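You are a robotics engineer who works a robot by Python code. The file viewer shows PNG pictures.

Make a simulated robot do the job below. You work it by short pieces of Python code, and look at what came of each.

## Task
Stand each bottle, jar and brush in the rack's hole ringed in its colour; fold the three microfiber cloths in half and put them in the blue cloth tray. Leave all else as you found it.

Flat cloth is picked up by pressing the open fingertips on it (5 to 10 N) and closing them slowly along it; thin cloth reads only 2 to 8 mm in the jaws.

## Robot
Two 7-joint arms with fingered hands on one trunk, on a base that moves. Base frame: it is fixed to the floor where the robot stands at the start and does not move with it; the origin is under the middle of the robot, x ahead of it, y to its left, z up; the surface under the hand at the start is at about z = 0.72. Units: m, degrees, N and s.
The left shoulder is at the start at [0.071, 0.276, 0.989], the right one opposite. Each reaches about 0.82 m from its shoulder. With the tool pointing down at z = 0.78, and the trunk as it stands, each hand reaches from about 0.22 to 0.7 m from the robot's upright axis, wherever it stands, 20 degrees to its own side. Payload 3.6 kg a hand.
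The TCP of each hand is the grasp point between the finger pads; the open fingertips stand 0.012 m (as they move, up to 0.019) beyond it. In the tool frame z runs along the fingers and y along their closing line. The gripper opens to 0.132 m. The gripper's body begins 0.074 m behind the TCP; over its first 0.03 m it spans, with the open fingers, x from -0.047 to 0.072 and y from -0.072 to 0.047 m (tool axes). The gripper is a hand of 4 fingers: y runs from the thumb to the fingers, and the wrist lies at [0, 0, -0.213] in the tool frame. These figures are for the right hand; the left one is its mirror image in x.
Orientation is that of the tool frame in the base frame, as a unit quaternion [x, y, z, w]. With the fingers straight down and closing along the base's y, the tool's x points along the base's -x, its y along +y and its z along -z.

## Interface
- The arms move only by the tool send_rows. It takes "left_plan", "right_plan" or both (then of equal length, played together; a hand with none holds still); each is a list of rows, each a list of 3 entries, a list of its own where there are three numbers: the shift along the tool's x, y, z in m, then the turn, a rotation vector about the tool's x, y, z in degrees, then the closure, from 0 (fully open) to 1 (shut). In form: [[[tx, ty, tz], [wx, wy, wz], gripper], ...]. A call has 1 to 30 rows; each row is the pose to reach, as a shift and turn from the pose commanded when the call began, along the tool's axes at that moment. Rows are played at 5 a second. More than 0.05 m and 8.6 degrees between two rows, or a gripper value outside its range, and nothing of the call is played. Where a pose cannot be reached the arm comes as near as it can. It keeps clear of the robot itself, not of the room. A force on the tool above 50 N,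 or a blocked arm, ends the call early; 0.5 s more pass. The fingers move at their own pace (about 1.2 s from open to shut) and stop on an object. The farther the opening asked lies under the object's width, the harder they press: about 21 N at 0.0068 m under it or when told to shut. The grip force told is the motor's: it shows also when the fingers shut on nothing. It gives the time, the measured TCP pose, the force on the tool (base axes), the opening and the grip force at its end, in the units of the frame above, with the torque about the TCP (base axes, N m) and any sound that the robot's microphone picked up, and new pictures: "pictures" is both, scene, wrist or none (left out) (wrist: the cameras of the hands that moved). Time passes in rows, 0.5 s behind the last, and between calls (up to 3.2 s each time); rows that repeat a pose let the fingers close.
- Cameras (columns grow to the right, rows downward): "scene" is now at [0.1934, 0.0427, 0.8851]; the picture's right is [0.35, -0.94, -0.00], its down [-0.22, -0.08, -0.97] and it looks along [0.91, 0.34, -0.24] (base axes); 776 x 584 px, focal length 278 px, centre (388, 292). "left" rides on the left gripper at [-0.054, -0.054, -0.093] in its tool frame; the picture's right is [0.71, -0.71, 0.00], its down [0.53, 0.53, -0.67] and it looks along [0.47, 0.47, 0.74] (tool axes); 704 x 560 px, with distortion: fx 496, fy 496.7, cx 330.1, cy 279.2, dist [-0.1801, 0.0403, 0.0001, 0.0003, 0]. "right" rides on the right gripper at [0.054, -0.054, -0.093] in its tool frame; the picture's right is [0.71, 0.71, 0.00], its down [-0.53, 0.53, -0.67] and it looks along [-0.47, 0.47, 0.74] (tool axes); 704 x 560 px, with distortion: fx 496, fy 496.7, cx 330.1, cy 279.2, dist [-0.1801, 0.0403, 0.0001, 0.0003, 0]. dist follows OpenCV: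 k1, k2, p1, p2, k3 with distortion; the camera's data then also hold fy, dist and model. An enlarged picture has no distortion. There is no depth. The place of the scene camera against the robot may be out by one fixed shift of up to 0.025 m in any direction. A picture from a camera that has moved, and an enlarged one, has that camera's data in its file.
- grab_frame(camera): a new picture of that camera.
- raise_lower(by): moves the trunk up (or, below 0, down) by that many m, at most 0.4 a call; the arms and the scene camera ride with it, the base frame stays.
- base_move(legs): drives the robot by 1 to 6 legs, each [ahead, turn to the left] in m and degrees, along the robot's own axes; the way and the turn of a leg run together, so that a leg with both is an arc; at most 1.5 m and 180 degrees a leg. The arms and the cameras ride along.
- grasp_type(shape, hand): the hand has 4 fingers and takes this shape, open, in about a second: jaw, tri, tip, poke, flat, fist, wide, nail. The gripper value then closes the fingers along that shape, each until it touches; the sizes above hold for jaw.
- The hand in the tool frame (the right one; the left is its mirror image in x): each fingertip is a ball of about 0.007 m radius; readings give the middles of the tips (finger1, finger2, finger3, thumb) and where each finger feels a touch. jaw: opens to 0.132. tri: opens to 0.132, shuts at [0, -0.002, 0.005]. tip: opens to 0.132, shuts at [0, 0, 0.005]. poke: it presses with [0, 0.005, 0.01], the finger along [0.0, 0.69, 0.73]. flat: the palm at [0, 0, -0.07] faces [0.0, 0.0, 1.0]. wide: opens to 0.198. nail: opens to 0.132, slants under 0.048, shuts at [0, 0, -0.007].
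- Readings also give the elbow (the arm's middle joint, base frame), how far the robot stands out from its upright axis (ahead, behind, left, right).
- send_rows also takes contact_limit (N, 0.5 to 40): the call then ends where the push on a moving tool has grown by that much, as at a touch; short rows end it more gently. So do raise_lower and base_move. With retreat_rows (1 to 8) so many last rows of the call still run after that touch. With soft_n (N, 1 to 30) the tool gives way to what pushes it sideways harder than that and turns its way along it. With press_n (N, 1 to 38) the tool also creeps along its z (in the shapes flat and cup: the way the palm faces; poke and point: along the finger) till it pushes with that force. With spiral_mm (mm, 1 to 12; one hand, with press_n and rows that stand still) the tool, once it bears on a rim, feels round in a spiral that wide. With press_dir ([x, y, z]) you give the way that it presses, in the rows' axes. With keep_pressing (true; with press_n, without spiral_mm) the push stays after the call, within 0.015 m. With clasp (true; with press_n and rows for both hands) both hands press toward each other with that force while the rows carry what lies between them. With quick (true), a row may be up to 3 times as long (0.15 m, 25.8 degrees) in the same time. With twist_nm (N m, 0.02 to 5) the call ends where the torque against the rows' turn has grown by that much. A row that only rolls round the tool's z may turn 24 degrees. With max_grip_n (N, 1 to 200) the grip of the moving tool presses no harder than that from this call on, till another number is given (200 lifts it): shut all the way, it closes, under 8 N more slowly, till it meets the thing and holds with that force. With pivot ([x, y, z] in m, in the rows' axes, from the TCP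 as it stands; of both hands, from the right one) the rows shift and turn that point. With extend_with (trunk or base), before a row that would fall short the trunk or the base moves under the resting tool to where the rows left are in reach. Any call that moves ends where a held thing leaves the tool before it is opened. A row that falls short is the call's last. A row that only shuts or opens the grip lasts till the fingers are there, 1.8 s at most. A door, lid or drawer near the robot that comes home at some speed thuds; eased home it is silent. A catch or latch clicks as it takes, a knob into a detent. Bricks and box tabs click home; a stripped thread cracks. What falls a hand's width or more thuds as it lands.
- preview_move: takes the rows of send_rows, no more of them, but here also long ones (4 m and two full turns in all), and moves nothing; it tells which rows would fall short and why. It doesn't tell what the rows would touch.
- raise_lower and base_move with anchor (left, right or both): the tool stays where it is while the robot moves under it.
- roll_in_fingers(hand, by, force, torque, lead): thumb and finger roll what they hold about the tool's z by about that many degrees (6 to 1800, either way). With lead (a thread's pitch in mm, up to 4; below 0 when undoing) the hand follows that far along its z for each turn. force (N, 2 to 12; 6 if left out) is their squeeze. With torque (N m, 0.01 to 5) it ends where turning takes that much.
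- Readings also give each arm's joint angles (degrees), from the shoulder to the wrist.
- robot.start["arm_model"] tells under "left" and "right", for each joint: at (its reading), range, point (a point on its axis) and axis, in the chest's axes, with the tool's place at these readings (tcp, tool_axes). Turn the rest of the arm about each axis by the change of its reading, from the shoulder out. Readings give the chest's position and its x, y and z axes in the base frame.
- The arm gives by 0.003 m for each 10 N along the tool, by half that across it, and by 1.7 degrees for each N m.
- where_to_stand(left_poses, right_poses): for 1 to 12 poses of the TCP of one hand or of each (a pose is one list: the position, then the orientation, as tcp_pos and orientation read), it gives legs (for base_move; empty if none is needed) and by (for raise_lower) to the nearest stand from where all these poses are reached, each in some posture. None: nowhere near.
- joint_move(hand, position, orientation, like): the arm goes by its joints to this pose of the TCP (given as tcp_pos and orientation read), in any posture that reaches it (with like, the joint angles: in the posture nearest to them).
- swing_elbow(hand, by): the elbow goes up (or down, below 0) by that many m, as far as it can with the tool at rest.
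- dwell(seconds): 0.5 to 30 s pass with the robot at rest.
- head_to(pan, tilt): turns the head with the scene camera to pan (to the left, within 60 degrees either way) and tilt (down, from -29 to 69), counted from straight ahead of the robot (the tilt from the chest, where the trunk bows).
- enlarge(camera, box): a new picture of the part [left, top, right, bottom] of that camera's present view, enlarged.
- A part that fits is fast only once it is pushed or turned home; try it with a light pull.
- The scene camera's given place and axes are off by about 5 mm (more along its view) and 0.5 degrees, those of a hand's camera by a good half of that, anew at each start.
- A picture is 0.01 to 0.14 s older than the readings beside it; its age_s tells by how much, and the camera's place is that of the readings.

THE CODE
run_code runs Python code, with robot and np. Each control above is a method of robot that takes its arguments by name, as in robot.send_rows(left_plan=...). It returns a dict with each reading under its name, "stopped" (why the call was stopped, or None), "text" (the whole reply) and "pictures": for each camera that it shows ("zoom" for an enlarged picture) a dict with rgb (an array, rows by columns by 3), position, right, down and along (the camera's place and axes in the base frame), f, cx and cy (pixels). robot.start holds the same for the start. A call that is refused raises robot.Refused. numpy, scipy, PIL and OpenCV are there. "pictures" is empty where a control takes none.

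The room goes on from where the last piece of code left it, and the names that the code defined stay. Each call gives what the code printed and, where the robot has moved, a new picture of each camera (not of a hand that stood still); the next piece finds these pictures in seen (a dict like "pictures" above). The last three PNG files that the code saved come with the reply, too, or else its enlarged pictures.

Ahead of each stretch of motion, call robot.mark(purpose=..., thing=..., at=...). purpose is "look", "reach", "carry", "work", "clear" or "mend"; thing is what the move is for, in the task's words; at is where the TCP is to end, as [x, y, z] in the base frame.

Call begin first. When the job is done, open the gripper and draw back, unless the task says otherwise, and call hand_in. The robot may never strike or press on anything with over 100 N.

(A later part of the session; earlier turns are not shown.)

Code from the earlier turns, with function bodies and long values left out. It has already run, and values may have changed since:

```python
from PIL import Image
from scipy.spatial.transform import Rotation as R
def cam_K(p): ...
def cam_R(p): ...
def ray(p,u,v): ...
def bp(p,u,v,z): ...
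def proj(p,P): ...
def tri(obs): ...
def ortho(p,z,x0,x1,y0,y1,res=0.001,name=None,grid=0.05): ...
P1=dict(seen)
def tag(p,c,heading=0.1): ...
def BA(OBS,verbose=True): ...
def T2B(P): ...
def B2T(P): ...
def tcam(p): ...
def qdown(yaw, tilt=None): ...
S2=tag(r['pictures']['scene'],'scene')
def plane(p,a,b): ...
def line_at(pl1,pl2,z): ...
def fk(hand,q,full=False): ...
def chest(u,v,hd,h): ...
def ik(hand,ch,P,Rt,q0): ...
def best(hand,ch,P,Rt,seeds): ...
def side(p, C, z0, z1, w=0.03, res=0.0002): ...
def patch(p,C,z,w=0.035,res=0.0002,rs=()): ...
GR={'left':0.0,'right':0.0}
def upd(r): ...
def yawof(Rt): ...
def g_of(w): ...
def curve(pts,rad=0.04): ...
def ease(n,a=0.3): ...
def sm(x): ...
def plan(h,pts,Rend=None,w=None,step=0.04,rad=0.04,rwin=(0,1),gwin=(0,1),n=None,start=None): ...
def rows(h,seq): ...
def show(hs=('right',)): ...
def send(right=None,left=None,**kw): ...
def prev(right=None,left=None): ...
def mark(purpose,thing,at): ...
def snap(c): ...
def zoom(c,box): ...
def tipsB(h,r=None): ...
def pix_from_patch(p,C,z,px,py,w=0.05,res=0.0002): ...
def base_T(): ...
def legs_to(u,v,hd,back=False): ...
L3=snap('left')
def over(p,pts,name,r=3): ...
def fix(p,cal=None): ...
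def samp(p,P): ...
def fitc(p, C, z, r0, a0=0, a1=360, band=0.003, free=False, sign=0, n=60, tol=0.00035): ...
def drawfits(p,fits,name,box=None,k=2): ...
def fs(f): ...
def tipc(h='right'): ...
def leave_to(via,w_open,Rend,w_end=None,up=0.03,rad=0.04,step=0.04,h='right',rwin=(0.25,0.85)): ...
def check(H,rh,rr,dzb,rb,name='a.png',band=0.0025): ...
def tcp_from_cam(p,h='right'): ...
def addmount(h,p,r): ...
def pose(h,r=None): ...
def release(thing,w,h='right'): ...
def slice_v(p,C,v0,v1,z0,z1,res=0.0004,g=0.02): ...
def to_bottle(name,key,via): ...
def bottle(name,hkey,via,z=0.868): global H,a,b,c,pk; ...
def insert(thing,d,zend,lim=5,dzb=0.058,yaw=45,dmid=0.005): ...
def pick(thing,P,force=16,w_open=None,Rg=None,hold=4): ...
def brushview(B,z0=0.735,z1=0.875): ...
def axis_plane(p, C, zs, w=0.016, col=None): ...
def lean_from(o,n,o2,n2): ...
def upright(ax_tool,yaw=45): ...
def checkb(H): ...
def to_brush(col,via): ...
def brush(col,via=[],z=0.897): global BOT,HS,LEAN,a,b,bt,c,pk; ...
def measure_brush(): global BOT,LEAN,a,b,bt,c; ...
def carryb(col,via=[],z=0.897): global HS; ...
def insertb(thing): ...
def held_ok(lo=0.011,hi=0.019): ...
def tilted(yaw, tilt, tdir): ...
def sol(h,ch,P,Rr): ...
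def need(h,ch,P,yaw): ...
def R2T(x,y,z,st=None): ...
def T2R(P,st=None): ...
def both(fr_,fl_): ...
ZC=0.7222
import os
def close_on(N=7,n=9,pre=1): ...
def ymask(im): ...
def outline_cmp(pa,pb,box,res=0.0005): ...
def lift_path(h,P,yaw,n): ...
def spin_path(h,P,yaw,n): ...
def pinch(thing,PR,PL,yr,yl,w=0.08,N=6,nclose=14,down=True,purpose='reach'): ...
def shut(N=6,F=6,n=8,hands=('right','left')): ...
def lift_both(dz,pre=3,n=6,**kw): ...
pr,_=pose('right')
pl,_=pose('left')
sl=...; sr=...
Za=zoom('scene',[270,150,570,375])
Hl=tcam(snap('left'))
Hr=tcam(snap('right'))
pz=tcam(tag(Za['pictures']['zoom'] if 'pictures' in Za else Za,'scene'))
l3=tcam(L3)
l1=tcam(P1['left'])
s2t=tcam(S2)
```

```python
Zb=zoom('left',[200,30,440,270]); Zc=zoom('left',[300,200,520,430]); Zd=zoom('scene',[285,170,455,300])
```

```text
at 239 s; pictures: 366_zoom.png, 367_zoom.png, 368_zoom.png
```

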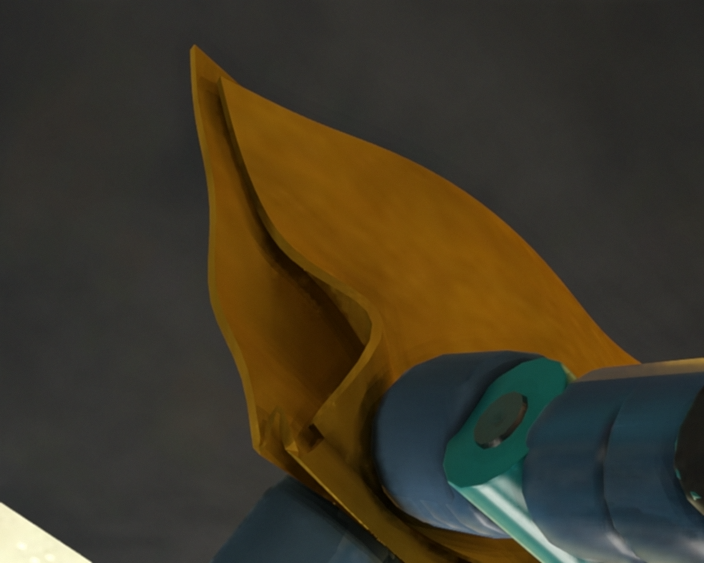

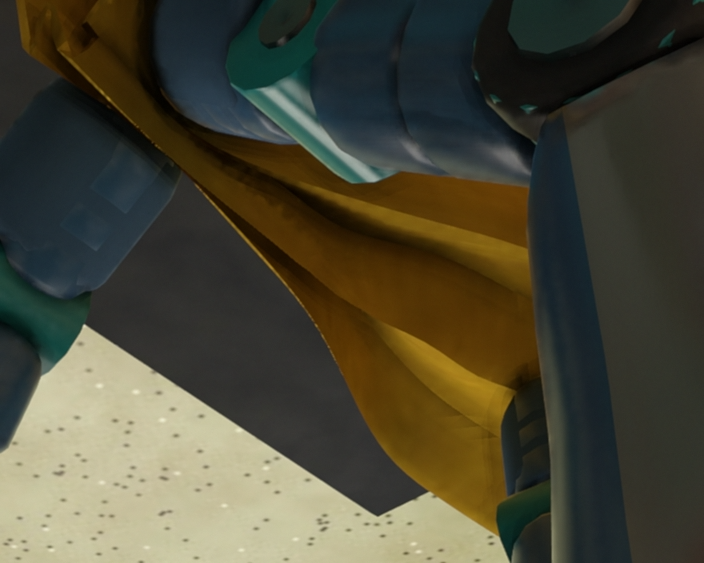

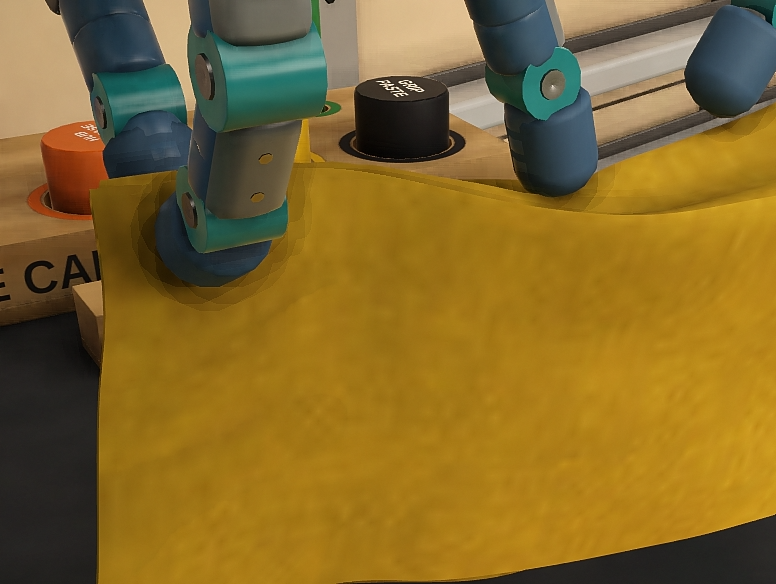

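```python
mark('carry','yellow cloth',[0.755,-0.10,0.745])
upd(robot.base_move(legs=[[-0.09,30],[0,60],[0.20,0],[0.035,-72]])); print(base_T()); show(('right','left'))
```

```text
(np.float64(0.09462080178777818), np.float64(-0.023616813270168215), 3.099999999999998)
t 248.5 stopped: None | base [0.0963, 0.0154, 26.2] trunk [-0.358, 0.318]
right [ 0.5581 -0.229   0.8723] yaw -252.1 z [ 0.003  0.002 -1.   ] w 0.0058 gf 15.5 F [ 0.4 -0.1 -0.5] T [-0.03  0.02  0.02] q [71.5, 58.2, -60.2, 108.5, 86.5, -93.7, -130.9]
   tips [[0.0743, -0.0002, 0.0035], [-0.0011, 0.0113, 0.0032], [-0.0838, 0.0004, 0.0015], [-0.0003, -0.0001, 0.0039]]
left [ 0.4885 -0.0329  0.8696] yaw -251.7 z [-0.  0. -1.] w 0.0173 gf 15.7 F [ 0.2  1.1 -0.4] T [-0.01 -0.02  0.06] q [90.7, 19.3, -73.7, 92.8, -92.1, 89.2, 106.3]
   tips [[-0.076, -0.0004, 0.0041], [0.0005, 0.0056, -0.0004], [0.0751, 0.0004, 0.0046], [0.0, -0.009, 0.0026]]
at 249 s; pictures: scene, right, left
```

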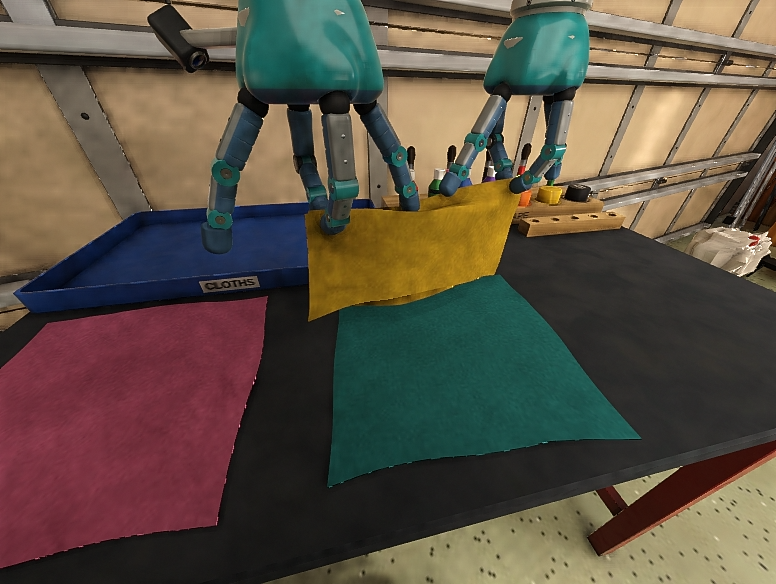

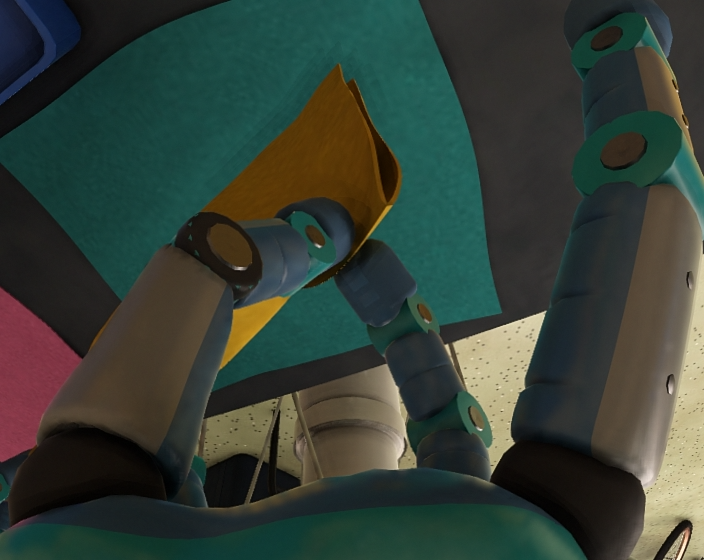

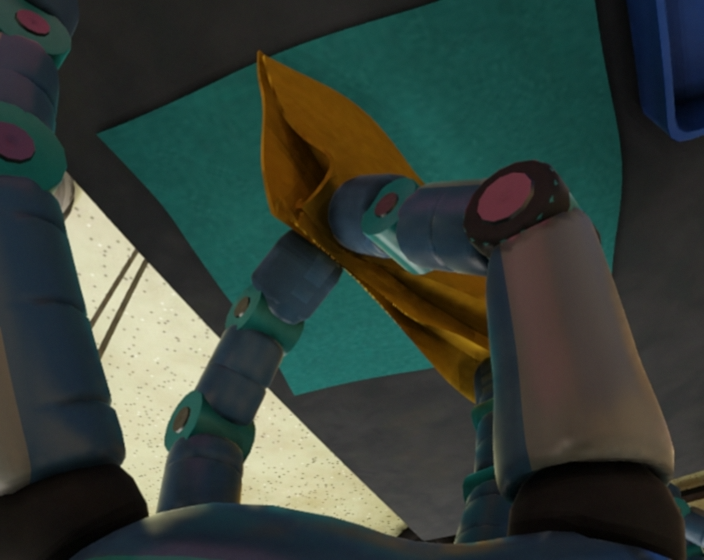

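```python
def pair_path(via,relend,Rend,step=0.03,rad=0.03,rwin=(0,0.7),g=1.0):
    # both hands carry the cloth: 'via' is the path of their mid point, relend = right minus left at the end
    pr,Rr=pose('right'); pl,Rl=pose('left'); m0=(pr+pl)/2; r0=pr-pl; r1=np.array(relend,float)
    C,s=curve([m0]+via,rad)
    for N in range(3,31):
        f=ease(N); M=np.array([np.interp(f*s[-1],s,C[:,k]) for k in range(3)]).T; fr=sm((f-rwin[0])/(rwin[1]-rwin[0]))
        rel=np.array([r0+(r1-r0)*x for x in fr]); rel*=((np.linalg.norm(r0)+(np.linalg.norm(r1)-np.linalg.norm(r0))*fr)/np.linalg.norm(rel,axis=1))[:,None]
        out={}; ok=True
        for h,sg,P0_,R0 in(('right',.5,pr,Rr),('left',-.5,pl,Rl)):
            Re=Rend[h] if isinstance(Rend,dict) else Rend
            rv=(Re*R0.inv()).as_rotvec(); P=M+sg*rel
            ok&=np.linalg.norm(np.diff(np.vstack([P0_,P]),axis=0),axis=1).max()<=step and np.diff(np.r_[0,fr]).max()*np.degrees(np.linalg.norm(rv))<=8
            out[h]=[(P[i],R.from_rotvec(rv*fr[i])*R0,g) for i in range(N)]
        if ok: break
    return out['right'],out['left']
def go2(sr,sl,**kw):
    t=robot.preview_move(right_plan=rows('right',sr),left_plan=rows('left',sl))['text']
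    if not t.startswith('every'): print(t); return False
    send(sr,sl,**kw); show(('right','left')); return True
sr,sl=pair_path([[0.58,0.0045,0.885],[0.655,0.0045,0.885],[0.655,0.0045,0.845]],[0,-0.205,0.025],tilted(90,10,0),step=0.028)
print(len(sr)); go2(sr,sl)
Za=zoom('scene',[170,150,470,375])
```

```text
13
t 252.3 stopped: None | base [0.0963, 0.0154, 26.1] trunk [-0.358, 0.318]
right [ 0.654  -0.097   0.8565] yaw 90.0 z [ 0.172  0.    -0.985] w 0.0058 gf 15.1 F [-0.7 -0.1  0.3] T [0.01 0.01 0.02] q [80.3, 32.7, -65.3, 81.0, 72.8, -89.0, -114.4]
   tips [[0.0743, -0.0002, 0.0035], [-0.0011, 0.0113, 0.0032], [-0.0838, 0.0004, 0.0015], [-0.0004, -0.0017, 0.0044]]
left [0.6543 0.1071 0.8311] yaw -269.9 z [ 0.176 -0.002 -0.984] w 0.0132 gf 15.3 F [0.  0.3 0. ] T [0.   0.   0.01] q [84.5, 32.5, -76.5, 76.4, -101.2, 78.4, 58.7]
   tips [[-0.076, -0.0004, 0.0041], [0.0, 0.0046, 0.0008], [0.0751, 0.0004, 0.0046], [-0.0006, -0.0094, 0.0026]]
    left joints allow a turn about the tool's z of : [230.0, -140.0]
    right joints allow a turn about the tool's z of : [300.0, -60.0]
at 253 s; pictures: scene, right, left, 377_zoom.png
```

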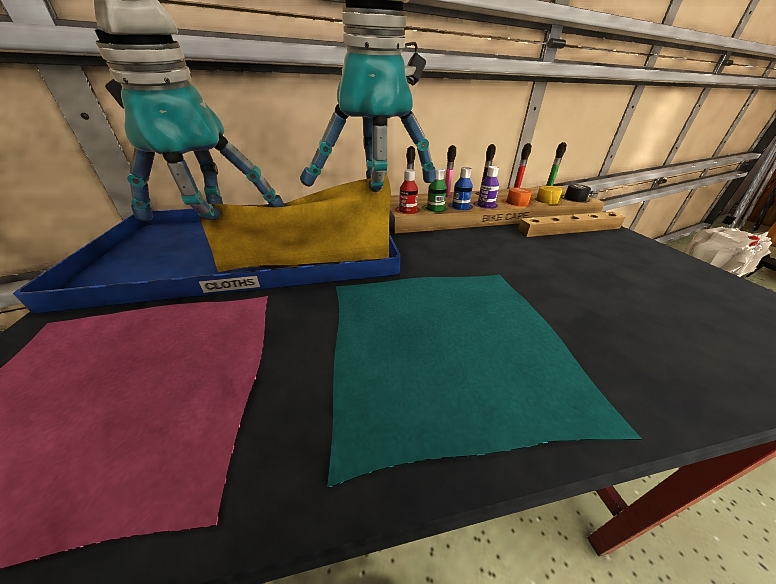

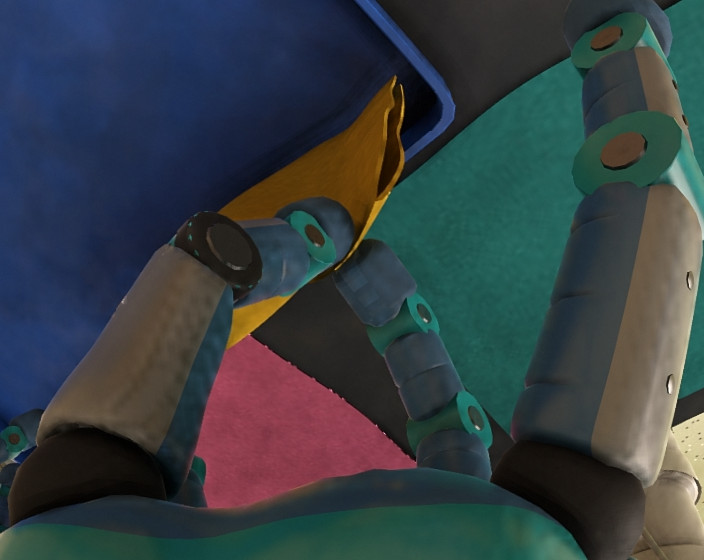

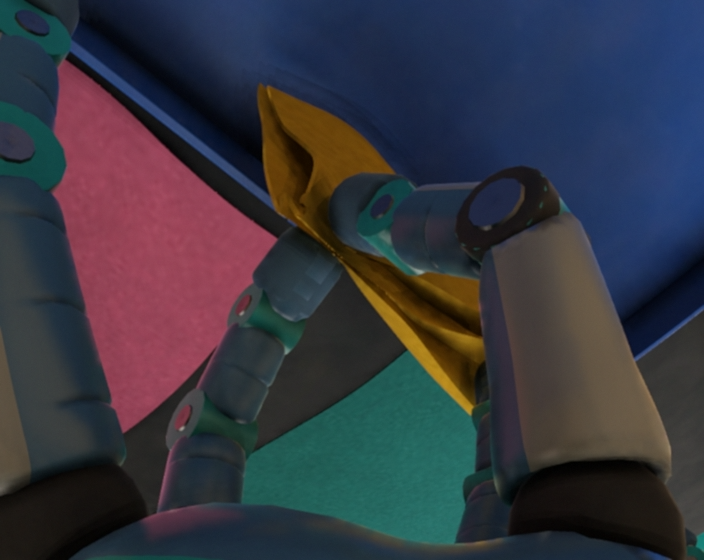

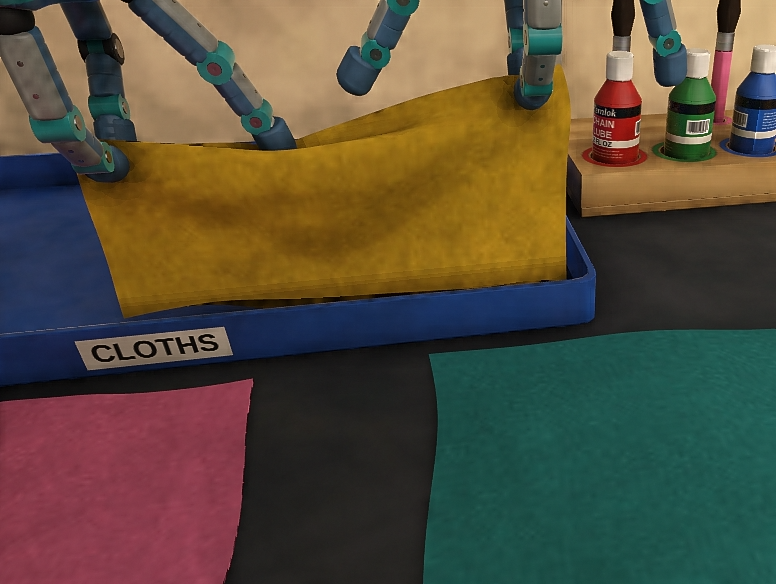

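```python
Hl=tcam(snap('left')); Hr=tcam(snap('right')); pz=tcam(Za)
print('left bottom',tri([(pz,126,317),(Hl,260,86)]))
for z in(0.725,0.73,0.735,0.74): 
    P=bp(Hr,394,77,z); print(z,P.round(4),proj(pz,P).round(0))
print('right rim',bp(Hr,400,35,0.75).round(4),bp(Hr,443,105,0.75).round(4),bp(Hr,420,143,0.75).round(4))
```

```text
left bottom (array([0.6577735 , 0.12904943, 0.73743175]), [array([ 1. , -0.4]), array([-1.4, -0.4])])
0.725 [ 0.6561 -0.119   0.725 ] [[564. 294.]]
0.73 [ 0.6569 -0.1197  0.73  ] [[565. 286.]]
0.735 [ 0.6577 -0.1205  0.735 ] [[566. 279.]]
0.74 [ 0.6584 -0.1212  0.74  ] [[567. 271.]]
right rim [ 0.6709 -0.1355  0.75  ] [ 0.6377 -0.1302  0.75  ] [ 0.6311 -0.1124  0.75  ]
at 253 s; pictures: none, as the robot has not moved
```

```python
def lay(R_pts,L_pts,Rend,n,rad=0.008):
    sr=plan('right',R_pts,Rend,rad=rad,n=n); sl=plan('left',L_pts,Rend,rad=rad,n=n); return sr,sl
mark('carry','yellow cloth',[0.754,-0.097,0.75])
sr,sl=lay([[0.646,-0.097,0.846],[0.754,-0.097,0.750]],[[0.646,0.108,0.817],[0.726,0.108,0.750]],tilted(90,20,0),13)
go2(sr,sl)
Za=zoom('scene',[200,170,440,350])
```

```text
t 255.9 stopped: None | base [0.0963, 0.0154, 26.1] trunk [-0.358, 0.318]
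right [ 0.7554 -0.0977  0.7493] yaw -269.7 z [ 0.34  -0.004 -0.94 ] w 0.0061 gf 15.0 F [0.1 0.6 0.1] T [0.02 0.02 0.02] q [76.1, 18.5, -70.1, 47.6, 61.2, -67.2, -129.7]
   tips [[0.0743, -0.0002, 0.0035], [-0.0011, 0.0113, 0.0032], [-0.0838, 0.0004, 0.0015], [-0.0004, -0.0017, 0.0044]]
left [0.727  0.1078 0.751 ] yaw 89.8 z [ 0.343  0.003 -0.94 ] w 0.0119 gf 15.1 F [-0.  -0.3  0.5] T [-0.01 -0.04  0.02] q [79.1, 22.0, -80.3, 55.6, -111.5, 62.5, 51.7]
   tips [[-0.076, -0.0004, 0.0041], [0.0, 0.0046, 0.0008], [0.0751, 0.0004, 0.0046], [0.0001, -0.0098, 0.0035]]
    left joints allow a turn about the tool's z of : [220.0, -140.0]
    right joints allow a turn about the tool's z of : [330.0, -40.0]
at 256 s; pictures: scene, right, left, 385_zoom.png
```

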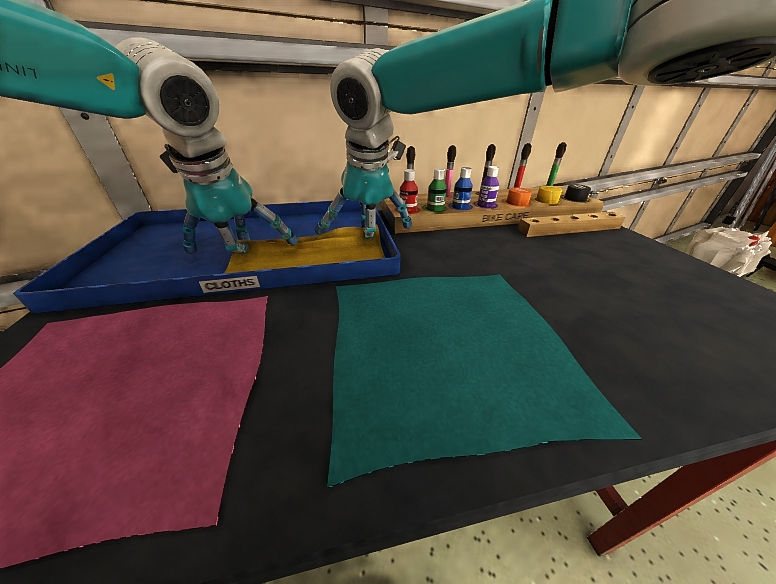

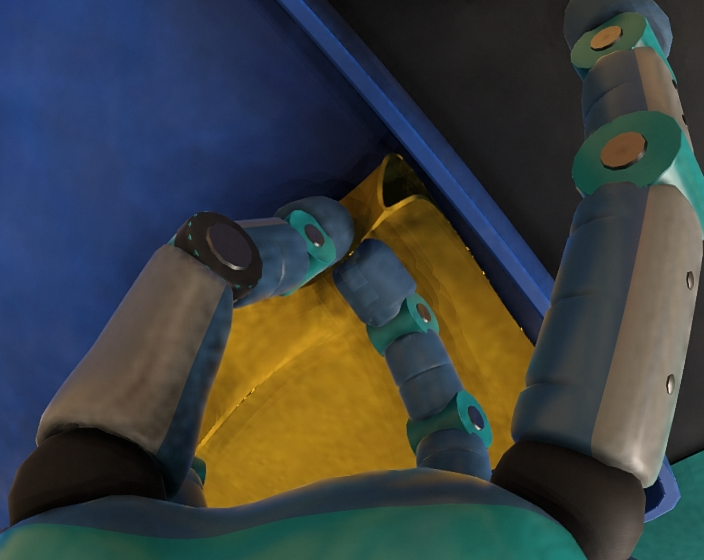

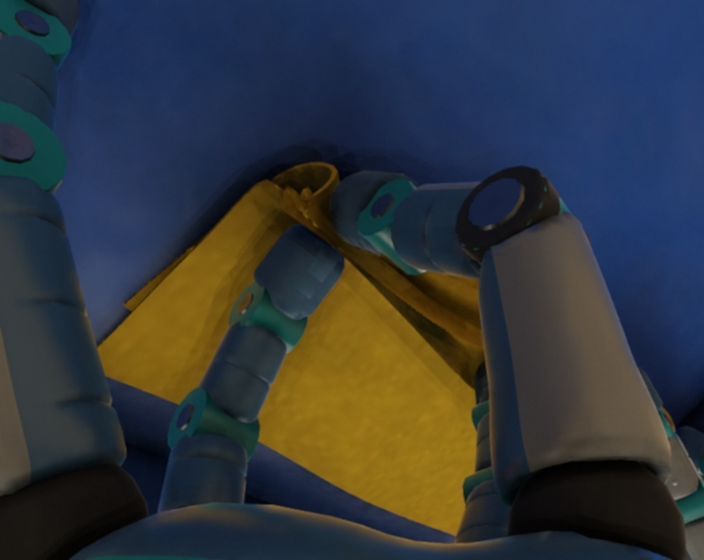

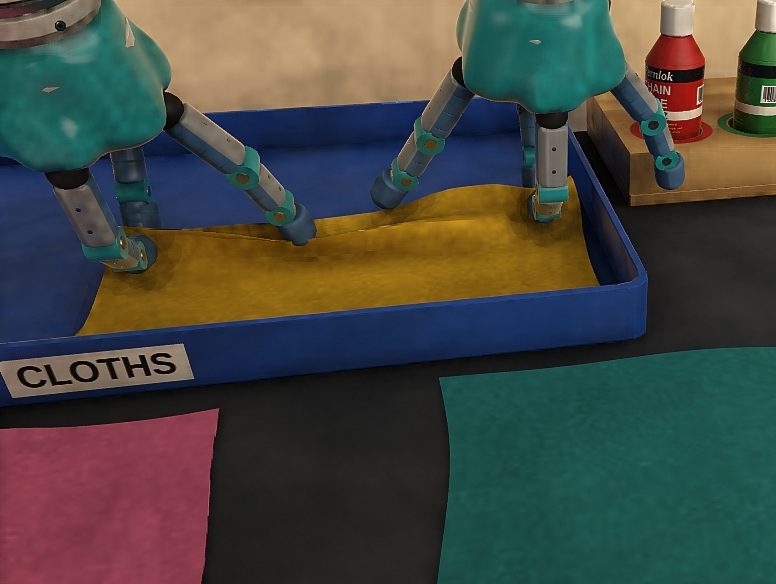

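```python
Hl=tcam(snap('left')); Hr=tcam(snap('right'))
print('lower corner',bp(Hl,125,305,0.726).round(4),'upper edge',bp(Hl,100,345,0.729).round(4),bp(Hl,107,378,0.729).round(4))
Zb=zoom('left',[70,140,370,420]); Zc=zoom('right',[320,120,620,420])
```

```text
lower corner [0.6779 0.1318 0.726 ] upper edge [0.6645 0.1312 0.729 ] [0.6555 0.1237 0.729 ]
at 256 s; pictures: 389_zoom.png, 390_zoom.png
```

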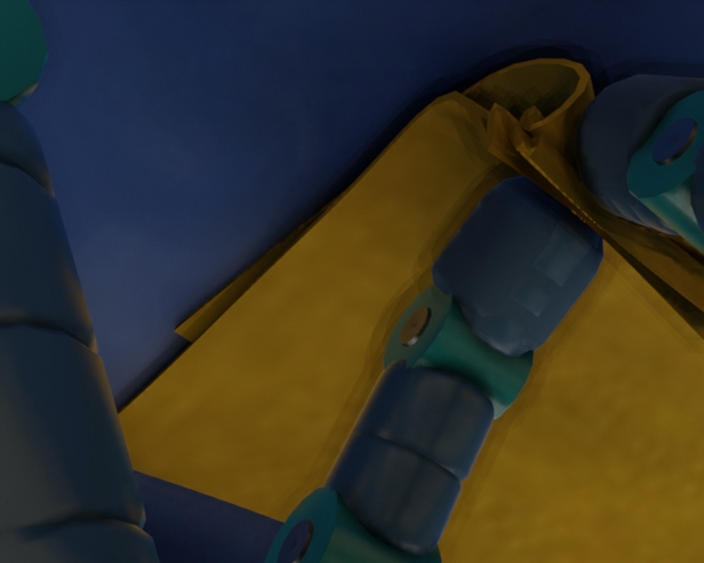

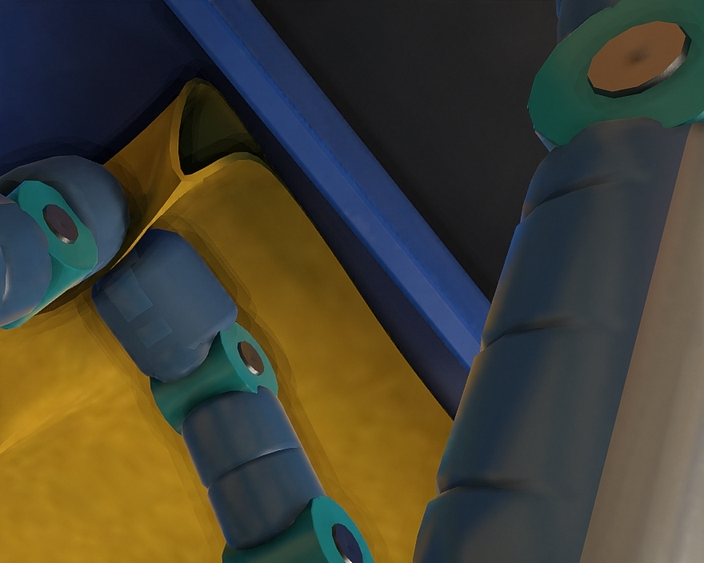

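```python
pl,Rl=pose('left'); mark('work','yellow cloth',[0.757,pl[1],0.75])
send(left=plan('left',[[0.757,0.109,0.750]],tilted(90,20,0),n=6)); show(('left',))
Hl=tcam(snap('left')); Zb=zoom('left',[70,140,370,420]); Za=zoom('scene',[200,170,440,350])
```

```text
t 257.7 stopped: None | base [0.0963, 0.0154, 26.1] trunk [-0.358, 0.318]
left [0.7582 0.1073 0.75  ] yaw -270.0 z [ 0.339 -0.005 -0.941] w 0.0119 gf 15.2 F [-0.4 -0.1  0.1] T [0.02 0.   0.01] q [80.3, 14.5, -78.0, 37.4, -107.2, 60.4, 39.9]
   tips [[-0.076, -0.0004, 0.0041], [0.0, 0.0046, 0.0008], [0.0751, 0.0004, 0.0046], [0.0001, -0.0098, 0.0035]]
    left joints allow a turn about the tool's z of : [210.0, -130.0]
at 258 s; pictures: scene, left, 394_zoom.png, 395_zoom.png
```

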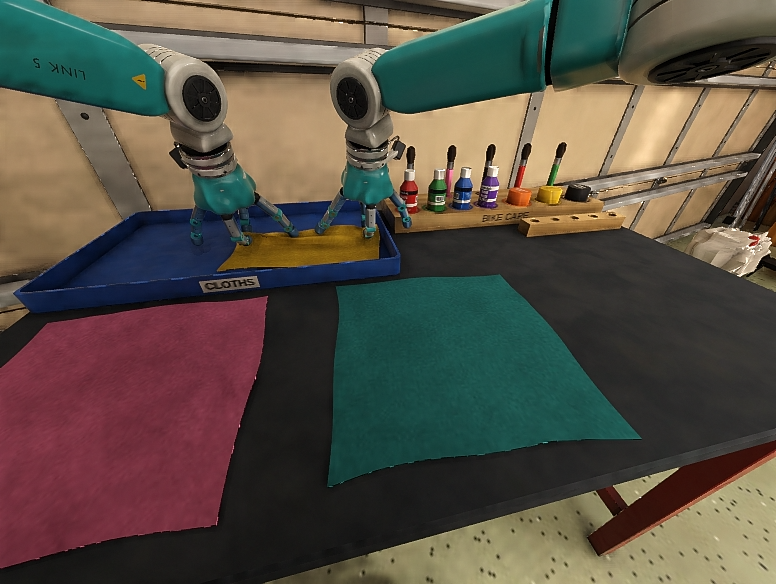

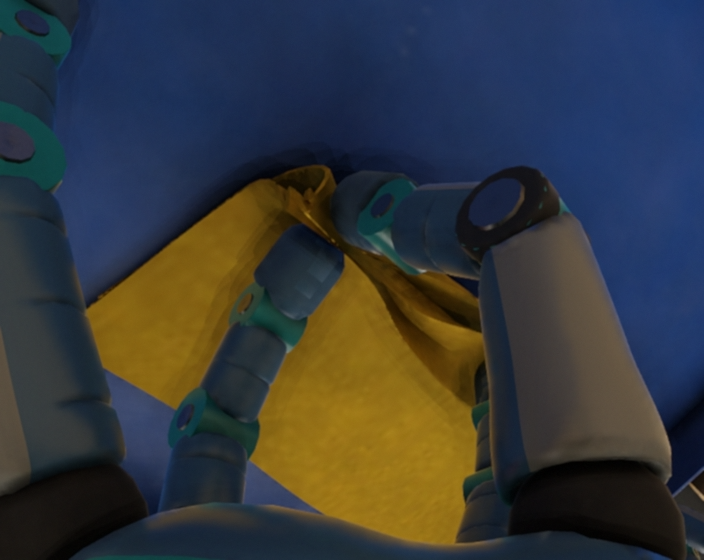

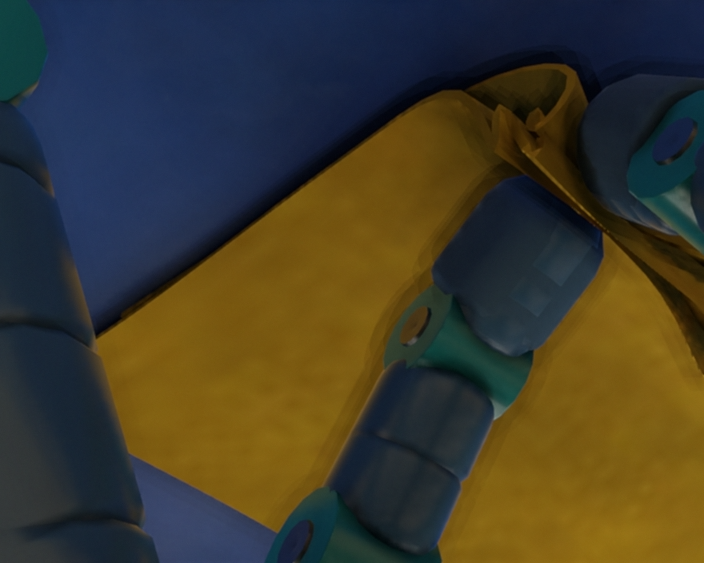

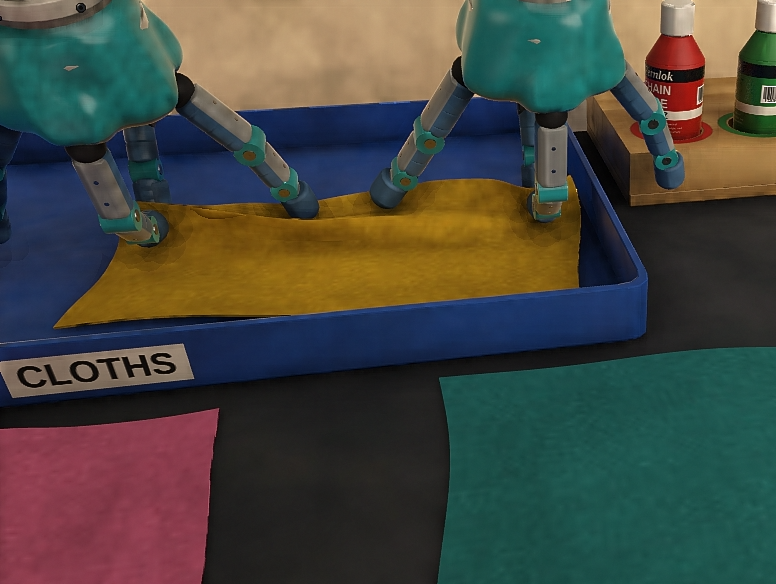

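```python
print('lower corner',bp(tcam(Zb),121,318,0.726).round(4),'upper corner',bp(tcam(Za),54,327,0.729).round(4), 'upper edge',bp(tcam(Zb),130,455,0.729).round(4),bp(tcam(Zb),96,338,0.729).round(4))
def let_go(thing,w=0.035,up=0.09,back=0.03,tilt=10):
    out={}
    for h in('right','left'):
        p0,R0=pose(h); GR[h]=g_of(w)
        out[h]=[(p0,R0,g_of(w))]+plan(h,[p0+[0,0,0.03],p0+[-back,0,up]],tilted(90,tilt,0),rad=0.02,rwin=(0.4,1),n=7)
    mark('clear',thing,out['right'][-1][0])
    return go2(out['right'],out['left'])
let_go('yellow cloth',up=0.10,back=0.035,tilt=0)
Za=zoom('scene',[200,170,440,350])
```

```text
lower corner [0.707  0.1383 0.726 ] upper corner [0.6779 0.1402 0.729 ] upper edge [0.6897 0.1258 0.729 ] [0.7042 0.1397 0.729 ]
t 260.8 stopped: None | base [0.0963, 0.0154, 26.1] trunk [-0.358, 0.318]
right [ 0.7197 -0.0986  0.8502] yaw 89.7 z [ 0.003  0.003 -1.   ] w 0.0351 gf 0.1 F [ 0.1 -0.4  0.8] T [-0.01 -0.01  0.  ] q [86.6, 17.1, -61.9, 36.8, 77.3, -90.8, -141.4]
   tips [[0.0968, -0.0005, -0.0103], [0.0002, 0.0238, 0.0045], [-0.0928, -0.0006, -0.0068], [-0.0001, -0.0231, 0.0048]]
left [0.7189 0.1107 0.8509] yaw -269.8 z [ 0.007  0.004 -1.   ] w 0.0342 gf 0.1 F [0.2 0.4 0.3] T [-0.   -0.01  0.01] q [92.2, 9.2, -71.9, 18.7, -92.7, 86.7, 24.0]
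   tips [[-0.0959, 0.0001, -0.0095], [0.0004, 0.0232, 0.0056], [0.0903, 0.0002, -0.0042], [0.0003, -0.0257, 0.0054]]
    left joints allow a turn about the tool's z of : [0.0, 0.0]
    right joints allow a turn about the tool's z of : [310.0, -30.0]
at 261 s; pictures: scene, right, left, 402_zoom.png
```

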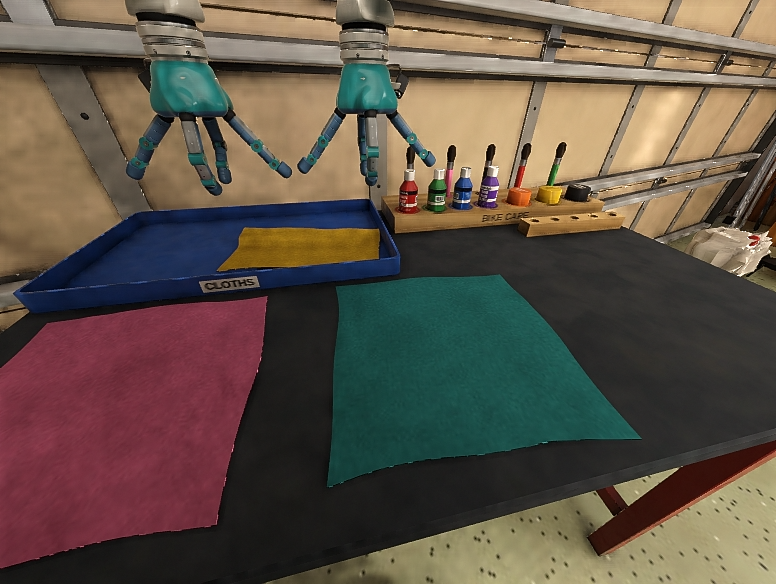

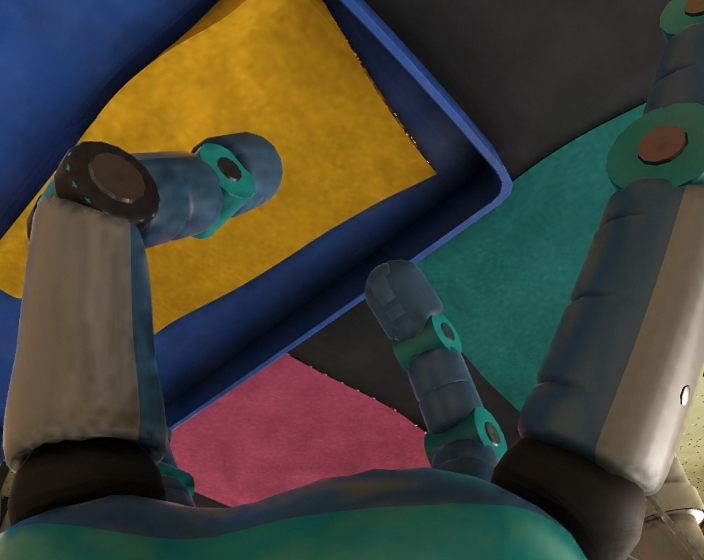

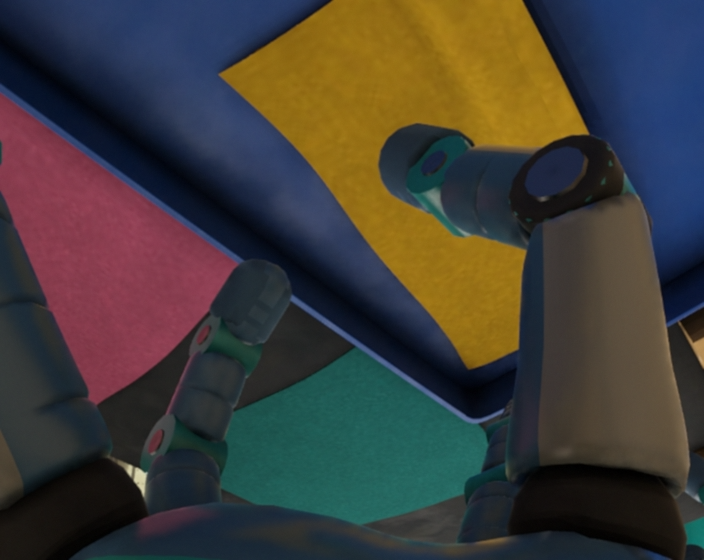

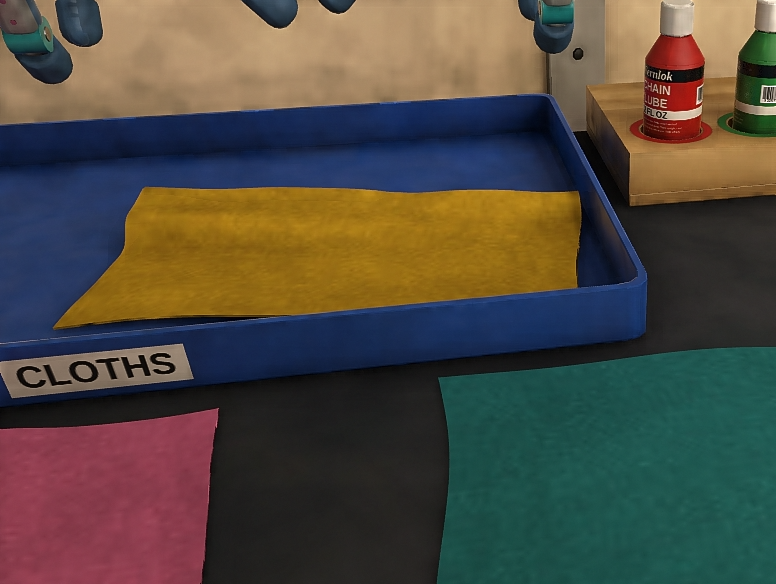

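```python
def mosaic(ps_,z,box,res,name,g=0.02,vert=True):
    ims=[]
    for p in ps_:
        ortho(tcam(p),z,*box,res,'t.png',g); ims.append(np.array(Image.open('t.png')))
    os.remove('t.png'); Image.fromarray((np.vstack if vert else np.hstack)(ims)).save(name)
Hl=snap('left'); Hr=snap('right')
mosaic([Za,Hl,Hr],0.729,(0.62,0.85,-0.16,0.18),0.0006,'a.png',vert=False)
Zb=zoom('right',[280,0,480,200]); Zc=zoom('left',[200,0,400,160])
Image.fromarray(Zb['rgb']).save('b.png'); Image.fromarray(Zc['rgb']).save('c.png')
```

```text
at 261 s; pictures: a.png, b.png, c.png
```

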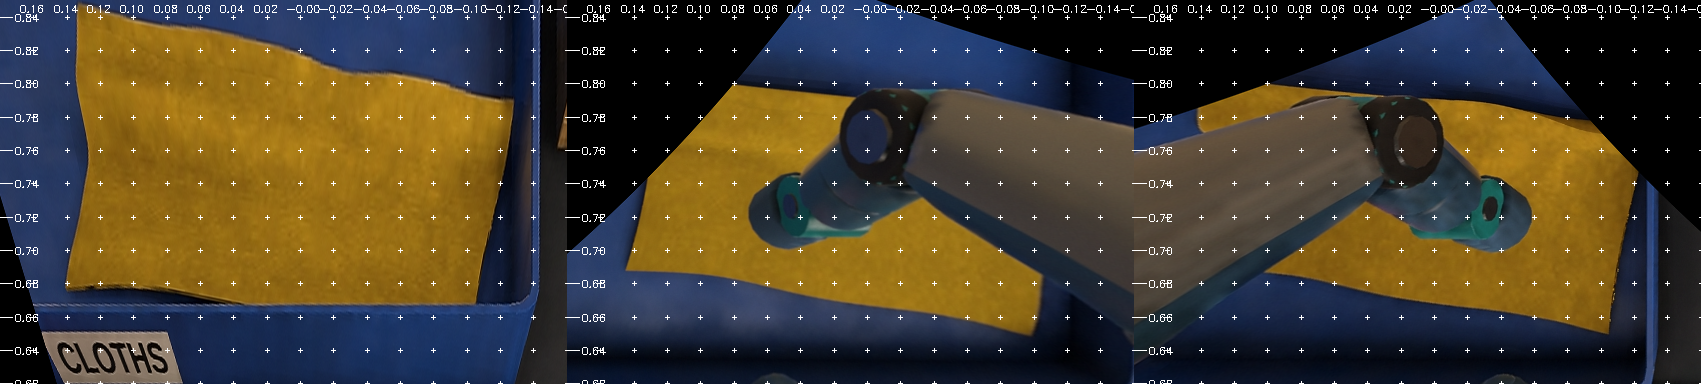

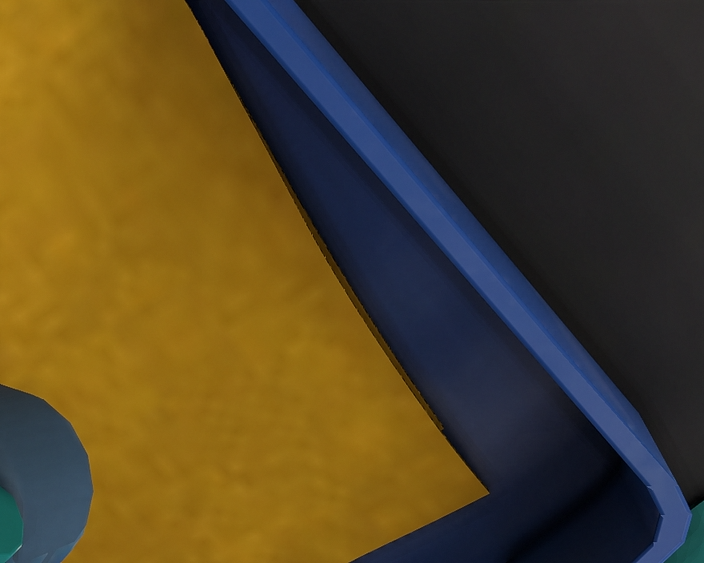

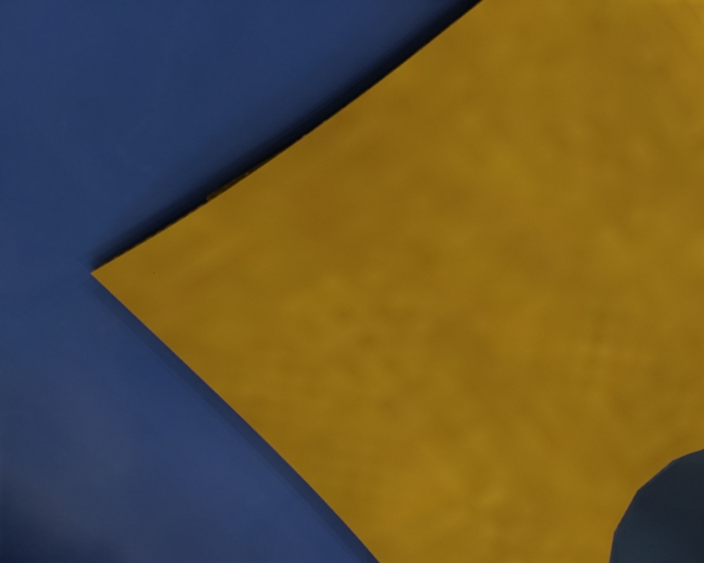

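```python
print('yellow right: upper',bp(tcam(Zb),489,493,0.729).round(4),'lower',bp(tcam(Zb),443,430,0.726).round(4))
print('yellow left: upper',bp(tcam(Zc),91,273,0.729).round(4),'lower',bp(tcam(Zc),207,197,0.726).round(4))
Ts=snap('scene')
print('teal',[bp(tcam(Ts),*uv,ZC).round(4).tolist() for uv in((336,287),(499,275),(641,438),(329,486))])
ortho(tcam(Ts),ZC,0.32,0.64,-0.31,0.01,0.0005,'a.png',0.02)
mark('reach','teal cloth',[0.473,-0.257,0.735])
upd(robot.base_move(legs=[[0.04,5]])); print(base_T()); show(('right','left'))
```

```text
yellow right: upper [ 0.6495 -0.1045  0.729 ] lower [ 0.6648 -0.1058  0.726 ]
yellow left: upper [0.688  0.1448 0.729 ] lower [0.7052 0.1398 0.726 ]
teal [[0.6087, -0.0323, 0.7222], [0.592, -0.279, 0.7222], [0.3418, -0.2597, 0.7222], [0.3596, -0.0127, 0.7222]]
(np.float64(0.13783054426381255), np.float64(-0.021717298817790623), 8.0)
t 262.3 stopped: None | base [0.1353, 0.0341, 31.1] trunk [-0.358, 0.318]
right [ 0.7652 -0.0444  0.8498] yaw -265.4 z [ 0.005  0.002 -1.   ] w 0.0351 gf 0.1 F [ 0.3 -0.8  0.5] T [-0.01  0.    0.  ] q [86.6, 17.1, -61.9, 37.0, 77.3, -90.8, -141.3]
   tips [[0.0968, -0.0005, -0.0103], [0.0002, 0.0238, 0.0045], [-0.0928, -0.0006, -0.0068], [-0.0001, -0.0231, 0.0048]]
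left [0.7476 0.1627 0.8496] yaw -265.0 z [ 0.006  0.004 -1.   ] w 0.0342 gf 0.1 F [ 0.2 -0.3  0.2] T [ 0.   -0.02 -0.01] q [92.3, 8.6, -71.9, 17.4, -92.7, 86.6, 23.3]
   tips [[-0.0959, 0.0001, -0.0095], [0.0004, 0.0232, 0.0056], [0.0937, 0.0, -0.0068], [0.0003, -0.0257, 0.0054]]
at 262 s; pictures: scene, right, left, a.png
```

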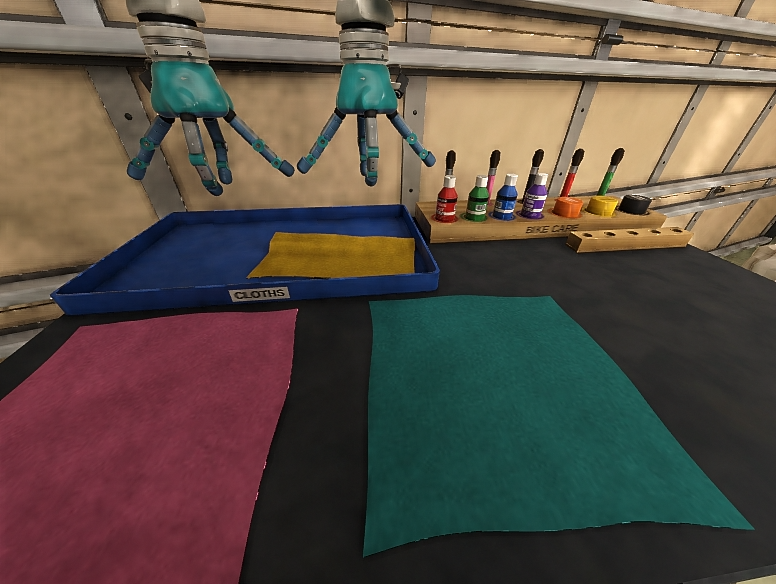

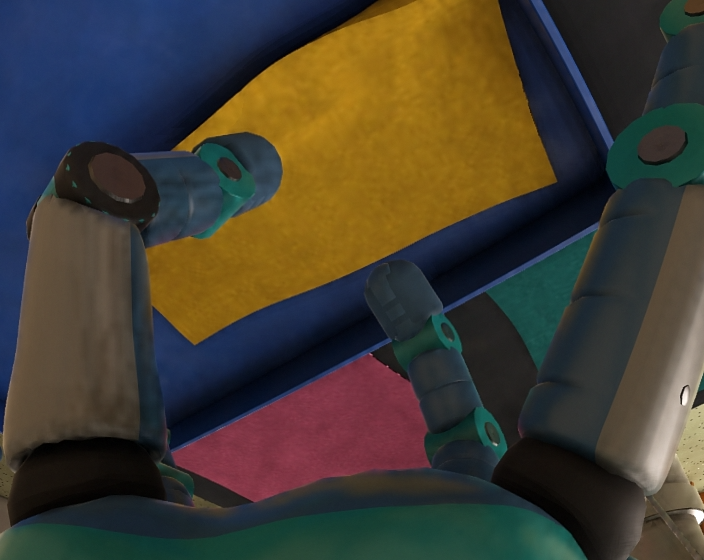

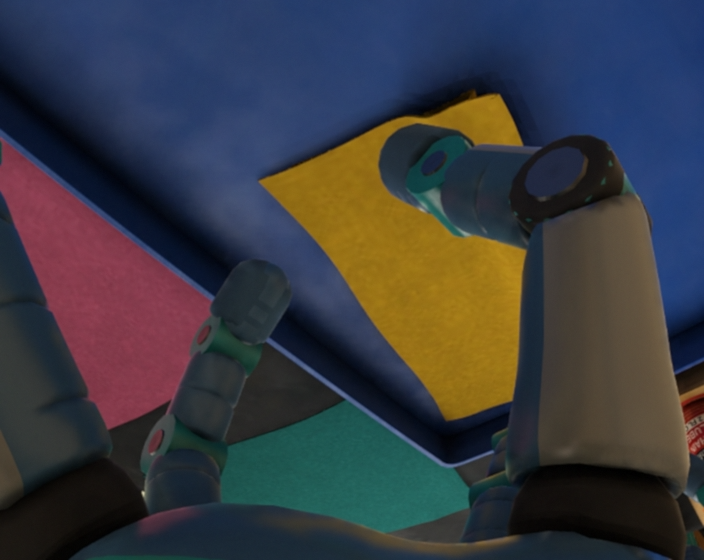

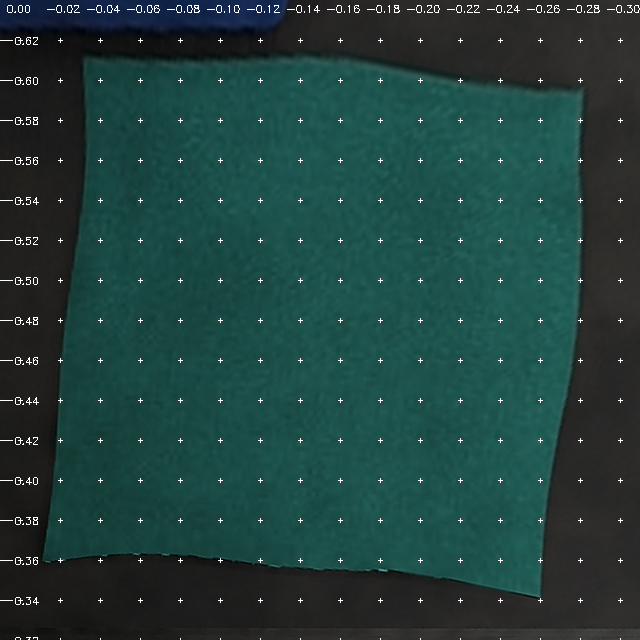

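```python
def reach_cloth(thing,PR,PL,yaw,w=0.06,zvia=0.80):
    mark('reach',thing,[PR[0],PR[1],0.735])
    pr,_=pose('right'); pl,_=pose('left'); m=(np.array(PR)+PL)/2
    sr,sl=pair_path([[m[0],m[1],zvia],[m[0],m[1],0.7365]],[PR[0]-PL[0],PR[1]-PL[1],0],qdown(yaw),step=0.04,rad=0.045,g=g_of(w))
    g0=GR['right']; N=len(sr)
    sr=[(P,Rr,g0+(g-g0)*min(1,(i+1)/(0.6*N))) for i,(P,Rr,g) in enumerate(sr)]; sl=[(P,Rr,g0+(g-g0)*min(1,(i+1)/(0.6*N))) for i,(P,Rr,g) in enumerate(sl)]
    return go2(sr,sl,max_grip_n=8)
def gather(thing,w=0.06,nstill=4,nshut=8):
    pr,_=pose('right'); mark('work',thing,[pr[0],pr[1],0.733])
    pl_=[[[0,0,0],[0,0,0],g_of(w)]]*nstill+[[[0,0,0],[0,0,0],1.0]]*nshut
    upd(robot.send_rows(right_plan=pl_,left_plan=pl_,press_n=5,max_grip_n=8)); GR['right']=GR['left']=1.0; show(('right','left'))
if reach_cloth('teal cloth',[0.4715,-0.2595],[0.4875,-0.0425],85.6):
    gather('teal cloth')
```

```text
t 265.5 stopped: None | base [0.1353, 0.0341, 31.1] trunk [-0.358, 0.318]
right [ 0.4706 -0.2632  0.7362] yaw 85.6 z [-0.     0.001 -1.   ] w 0.0594 gf 0.1 F [-0.6 -0.8  0.1] T [-0.03  0.   -0.02] q [40.8, 69.9, -61.4, 135.2, 63.1, -82.5, -94.4]
   tips [[0.0968, -0.0005, -0.0103], [-0.0006, 0.0373, 0.0065], [-0.0938, -0.0003, -0.0072], [0.0004, -0.0366, 0.0045]]
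left [ 0.4857 -0.0435  0.7384] yaw 85.8 z [-0.003  0.004 -1.   ] w 0.0586 gf 0.1 F [ 0.1 -0.9  0.5] T [0.03 0.04 0.  ] q [79.8, 7.4, -83.9, 87.5, -105.6, 80.8, 84.4]
   tips [[-0.0959, 0.0001, -0.0095], [0.0001, 0.0366, 0.0055], [0.0923, -0.0004, -0.0061], [-0.0004, -0.0368, 0.0057]]
    left joints allow a turn about the tool's z of : [250.0, -110.0]
    right joints allow a turn about the tool's z of : [290.0, -80.0]
t 268.6 stopped: stopped in row 12 (left hand): the held thing left the tool; the commanded pose is now the measured one | base [0.1353, 0.0341, 31.1] trunk [-0.357, 0.319]
right [ 0.4715 -0.2617  0.7324] yaw 85.6 z [-0.001  0.002 -1.   ] w 0.0308 gf 8.0 F [-0.3  0.6  0.4] T [-0.01 -0.02  0.04] q [40.7, 69.5, -61.7, 134.6, 62.6, -82.3, -94.7]
   tips [[0.0889, -0.0001, -0.0034], [-0.0003, 0.0191, 0.001], [-0.0887, 0.0005, -0.0039], [-0.0006, -0.0098, 0.0013]]
left [ 0.4865 -0.0428  0.7345] yaw 85.5 z [ 0.003  0.003 -1.   ] w 0.0257 gf 0.1 F [-1.   0.4  6.5] T [0.   0.01 0.04] q [79.6, 7.4, -84.2, 87.6, -106.0, 80.5, 84.4]
   tips [[-0.0947, 0.0, -0.0092], [-0.0001, 0.0167, 0.0052], [0.0952, -0.0004, -0.0077], [-0.0002, -0.0212, 0.0043]]
    left_mean force : [-0.53, 0.22, 4.06]
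    right_mean force : [0.8, -0.68, 4.25]
    left joints allow a turn about the tool's z of : [250.0, -110.0]
    right joints allow a turn about the tool's z of : [290.0, -80.0]
    stopped in row 12 (left hand) : the held thing left the tool; the commanded pose is now the measured one
at 269 s; pictures: scene, right, left
```

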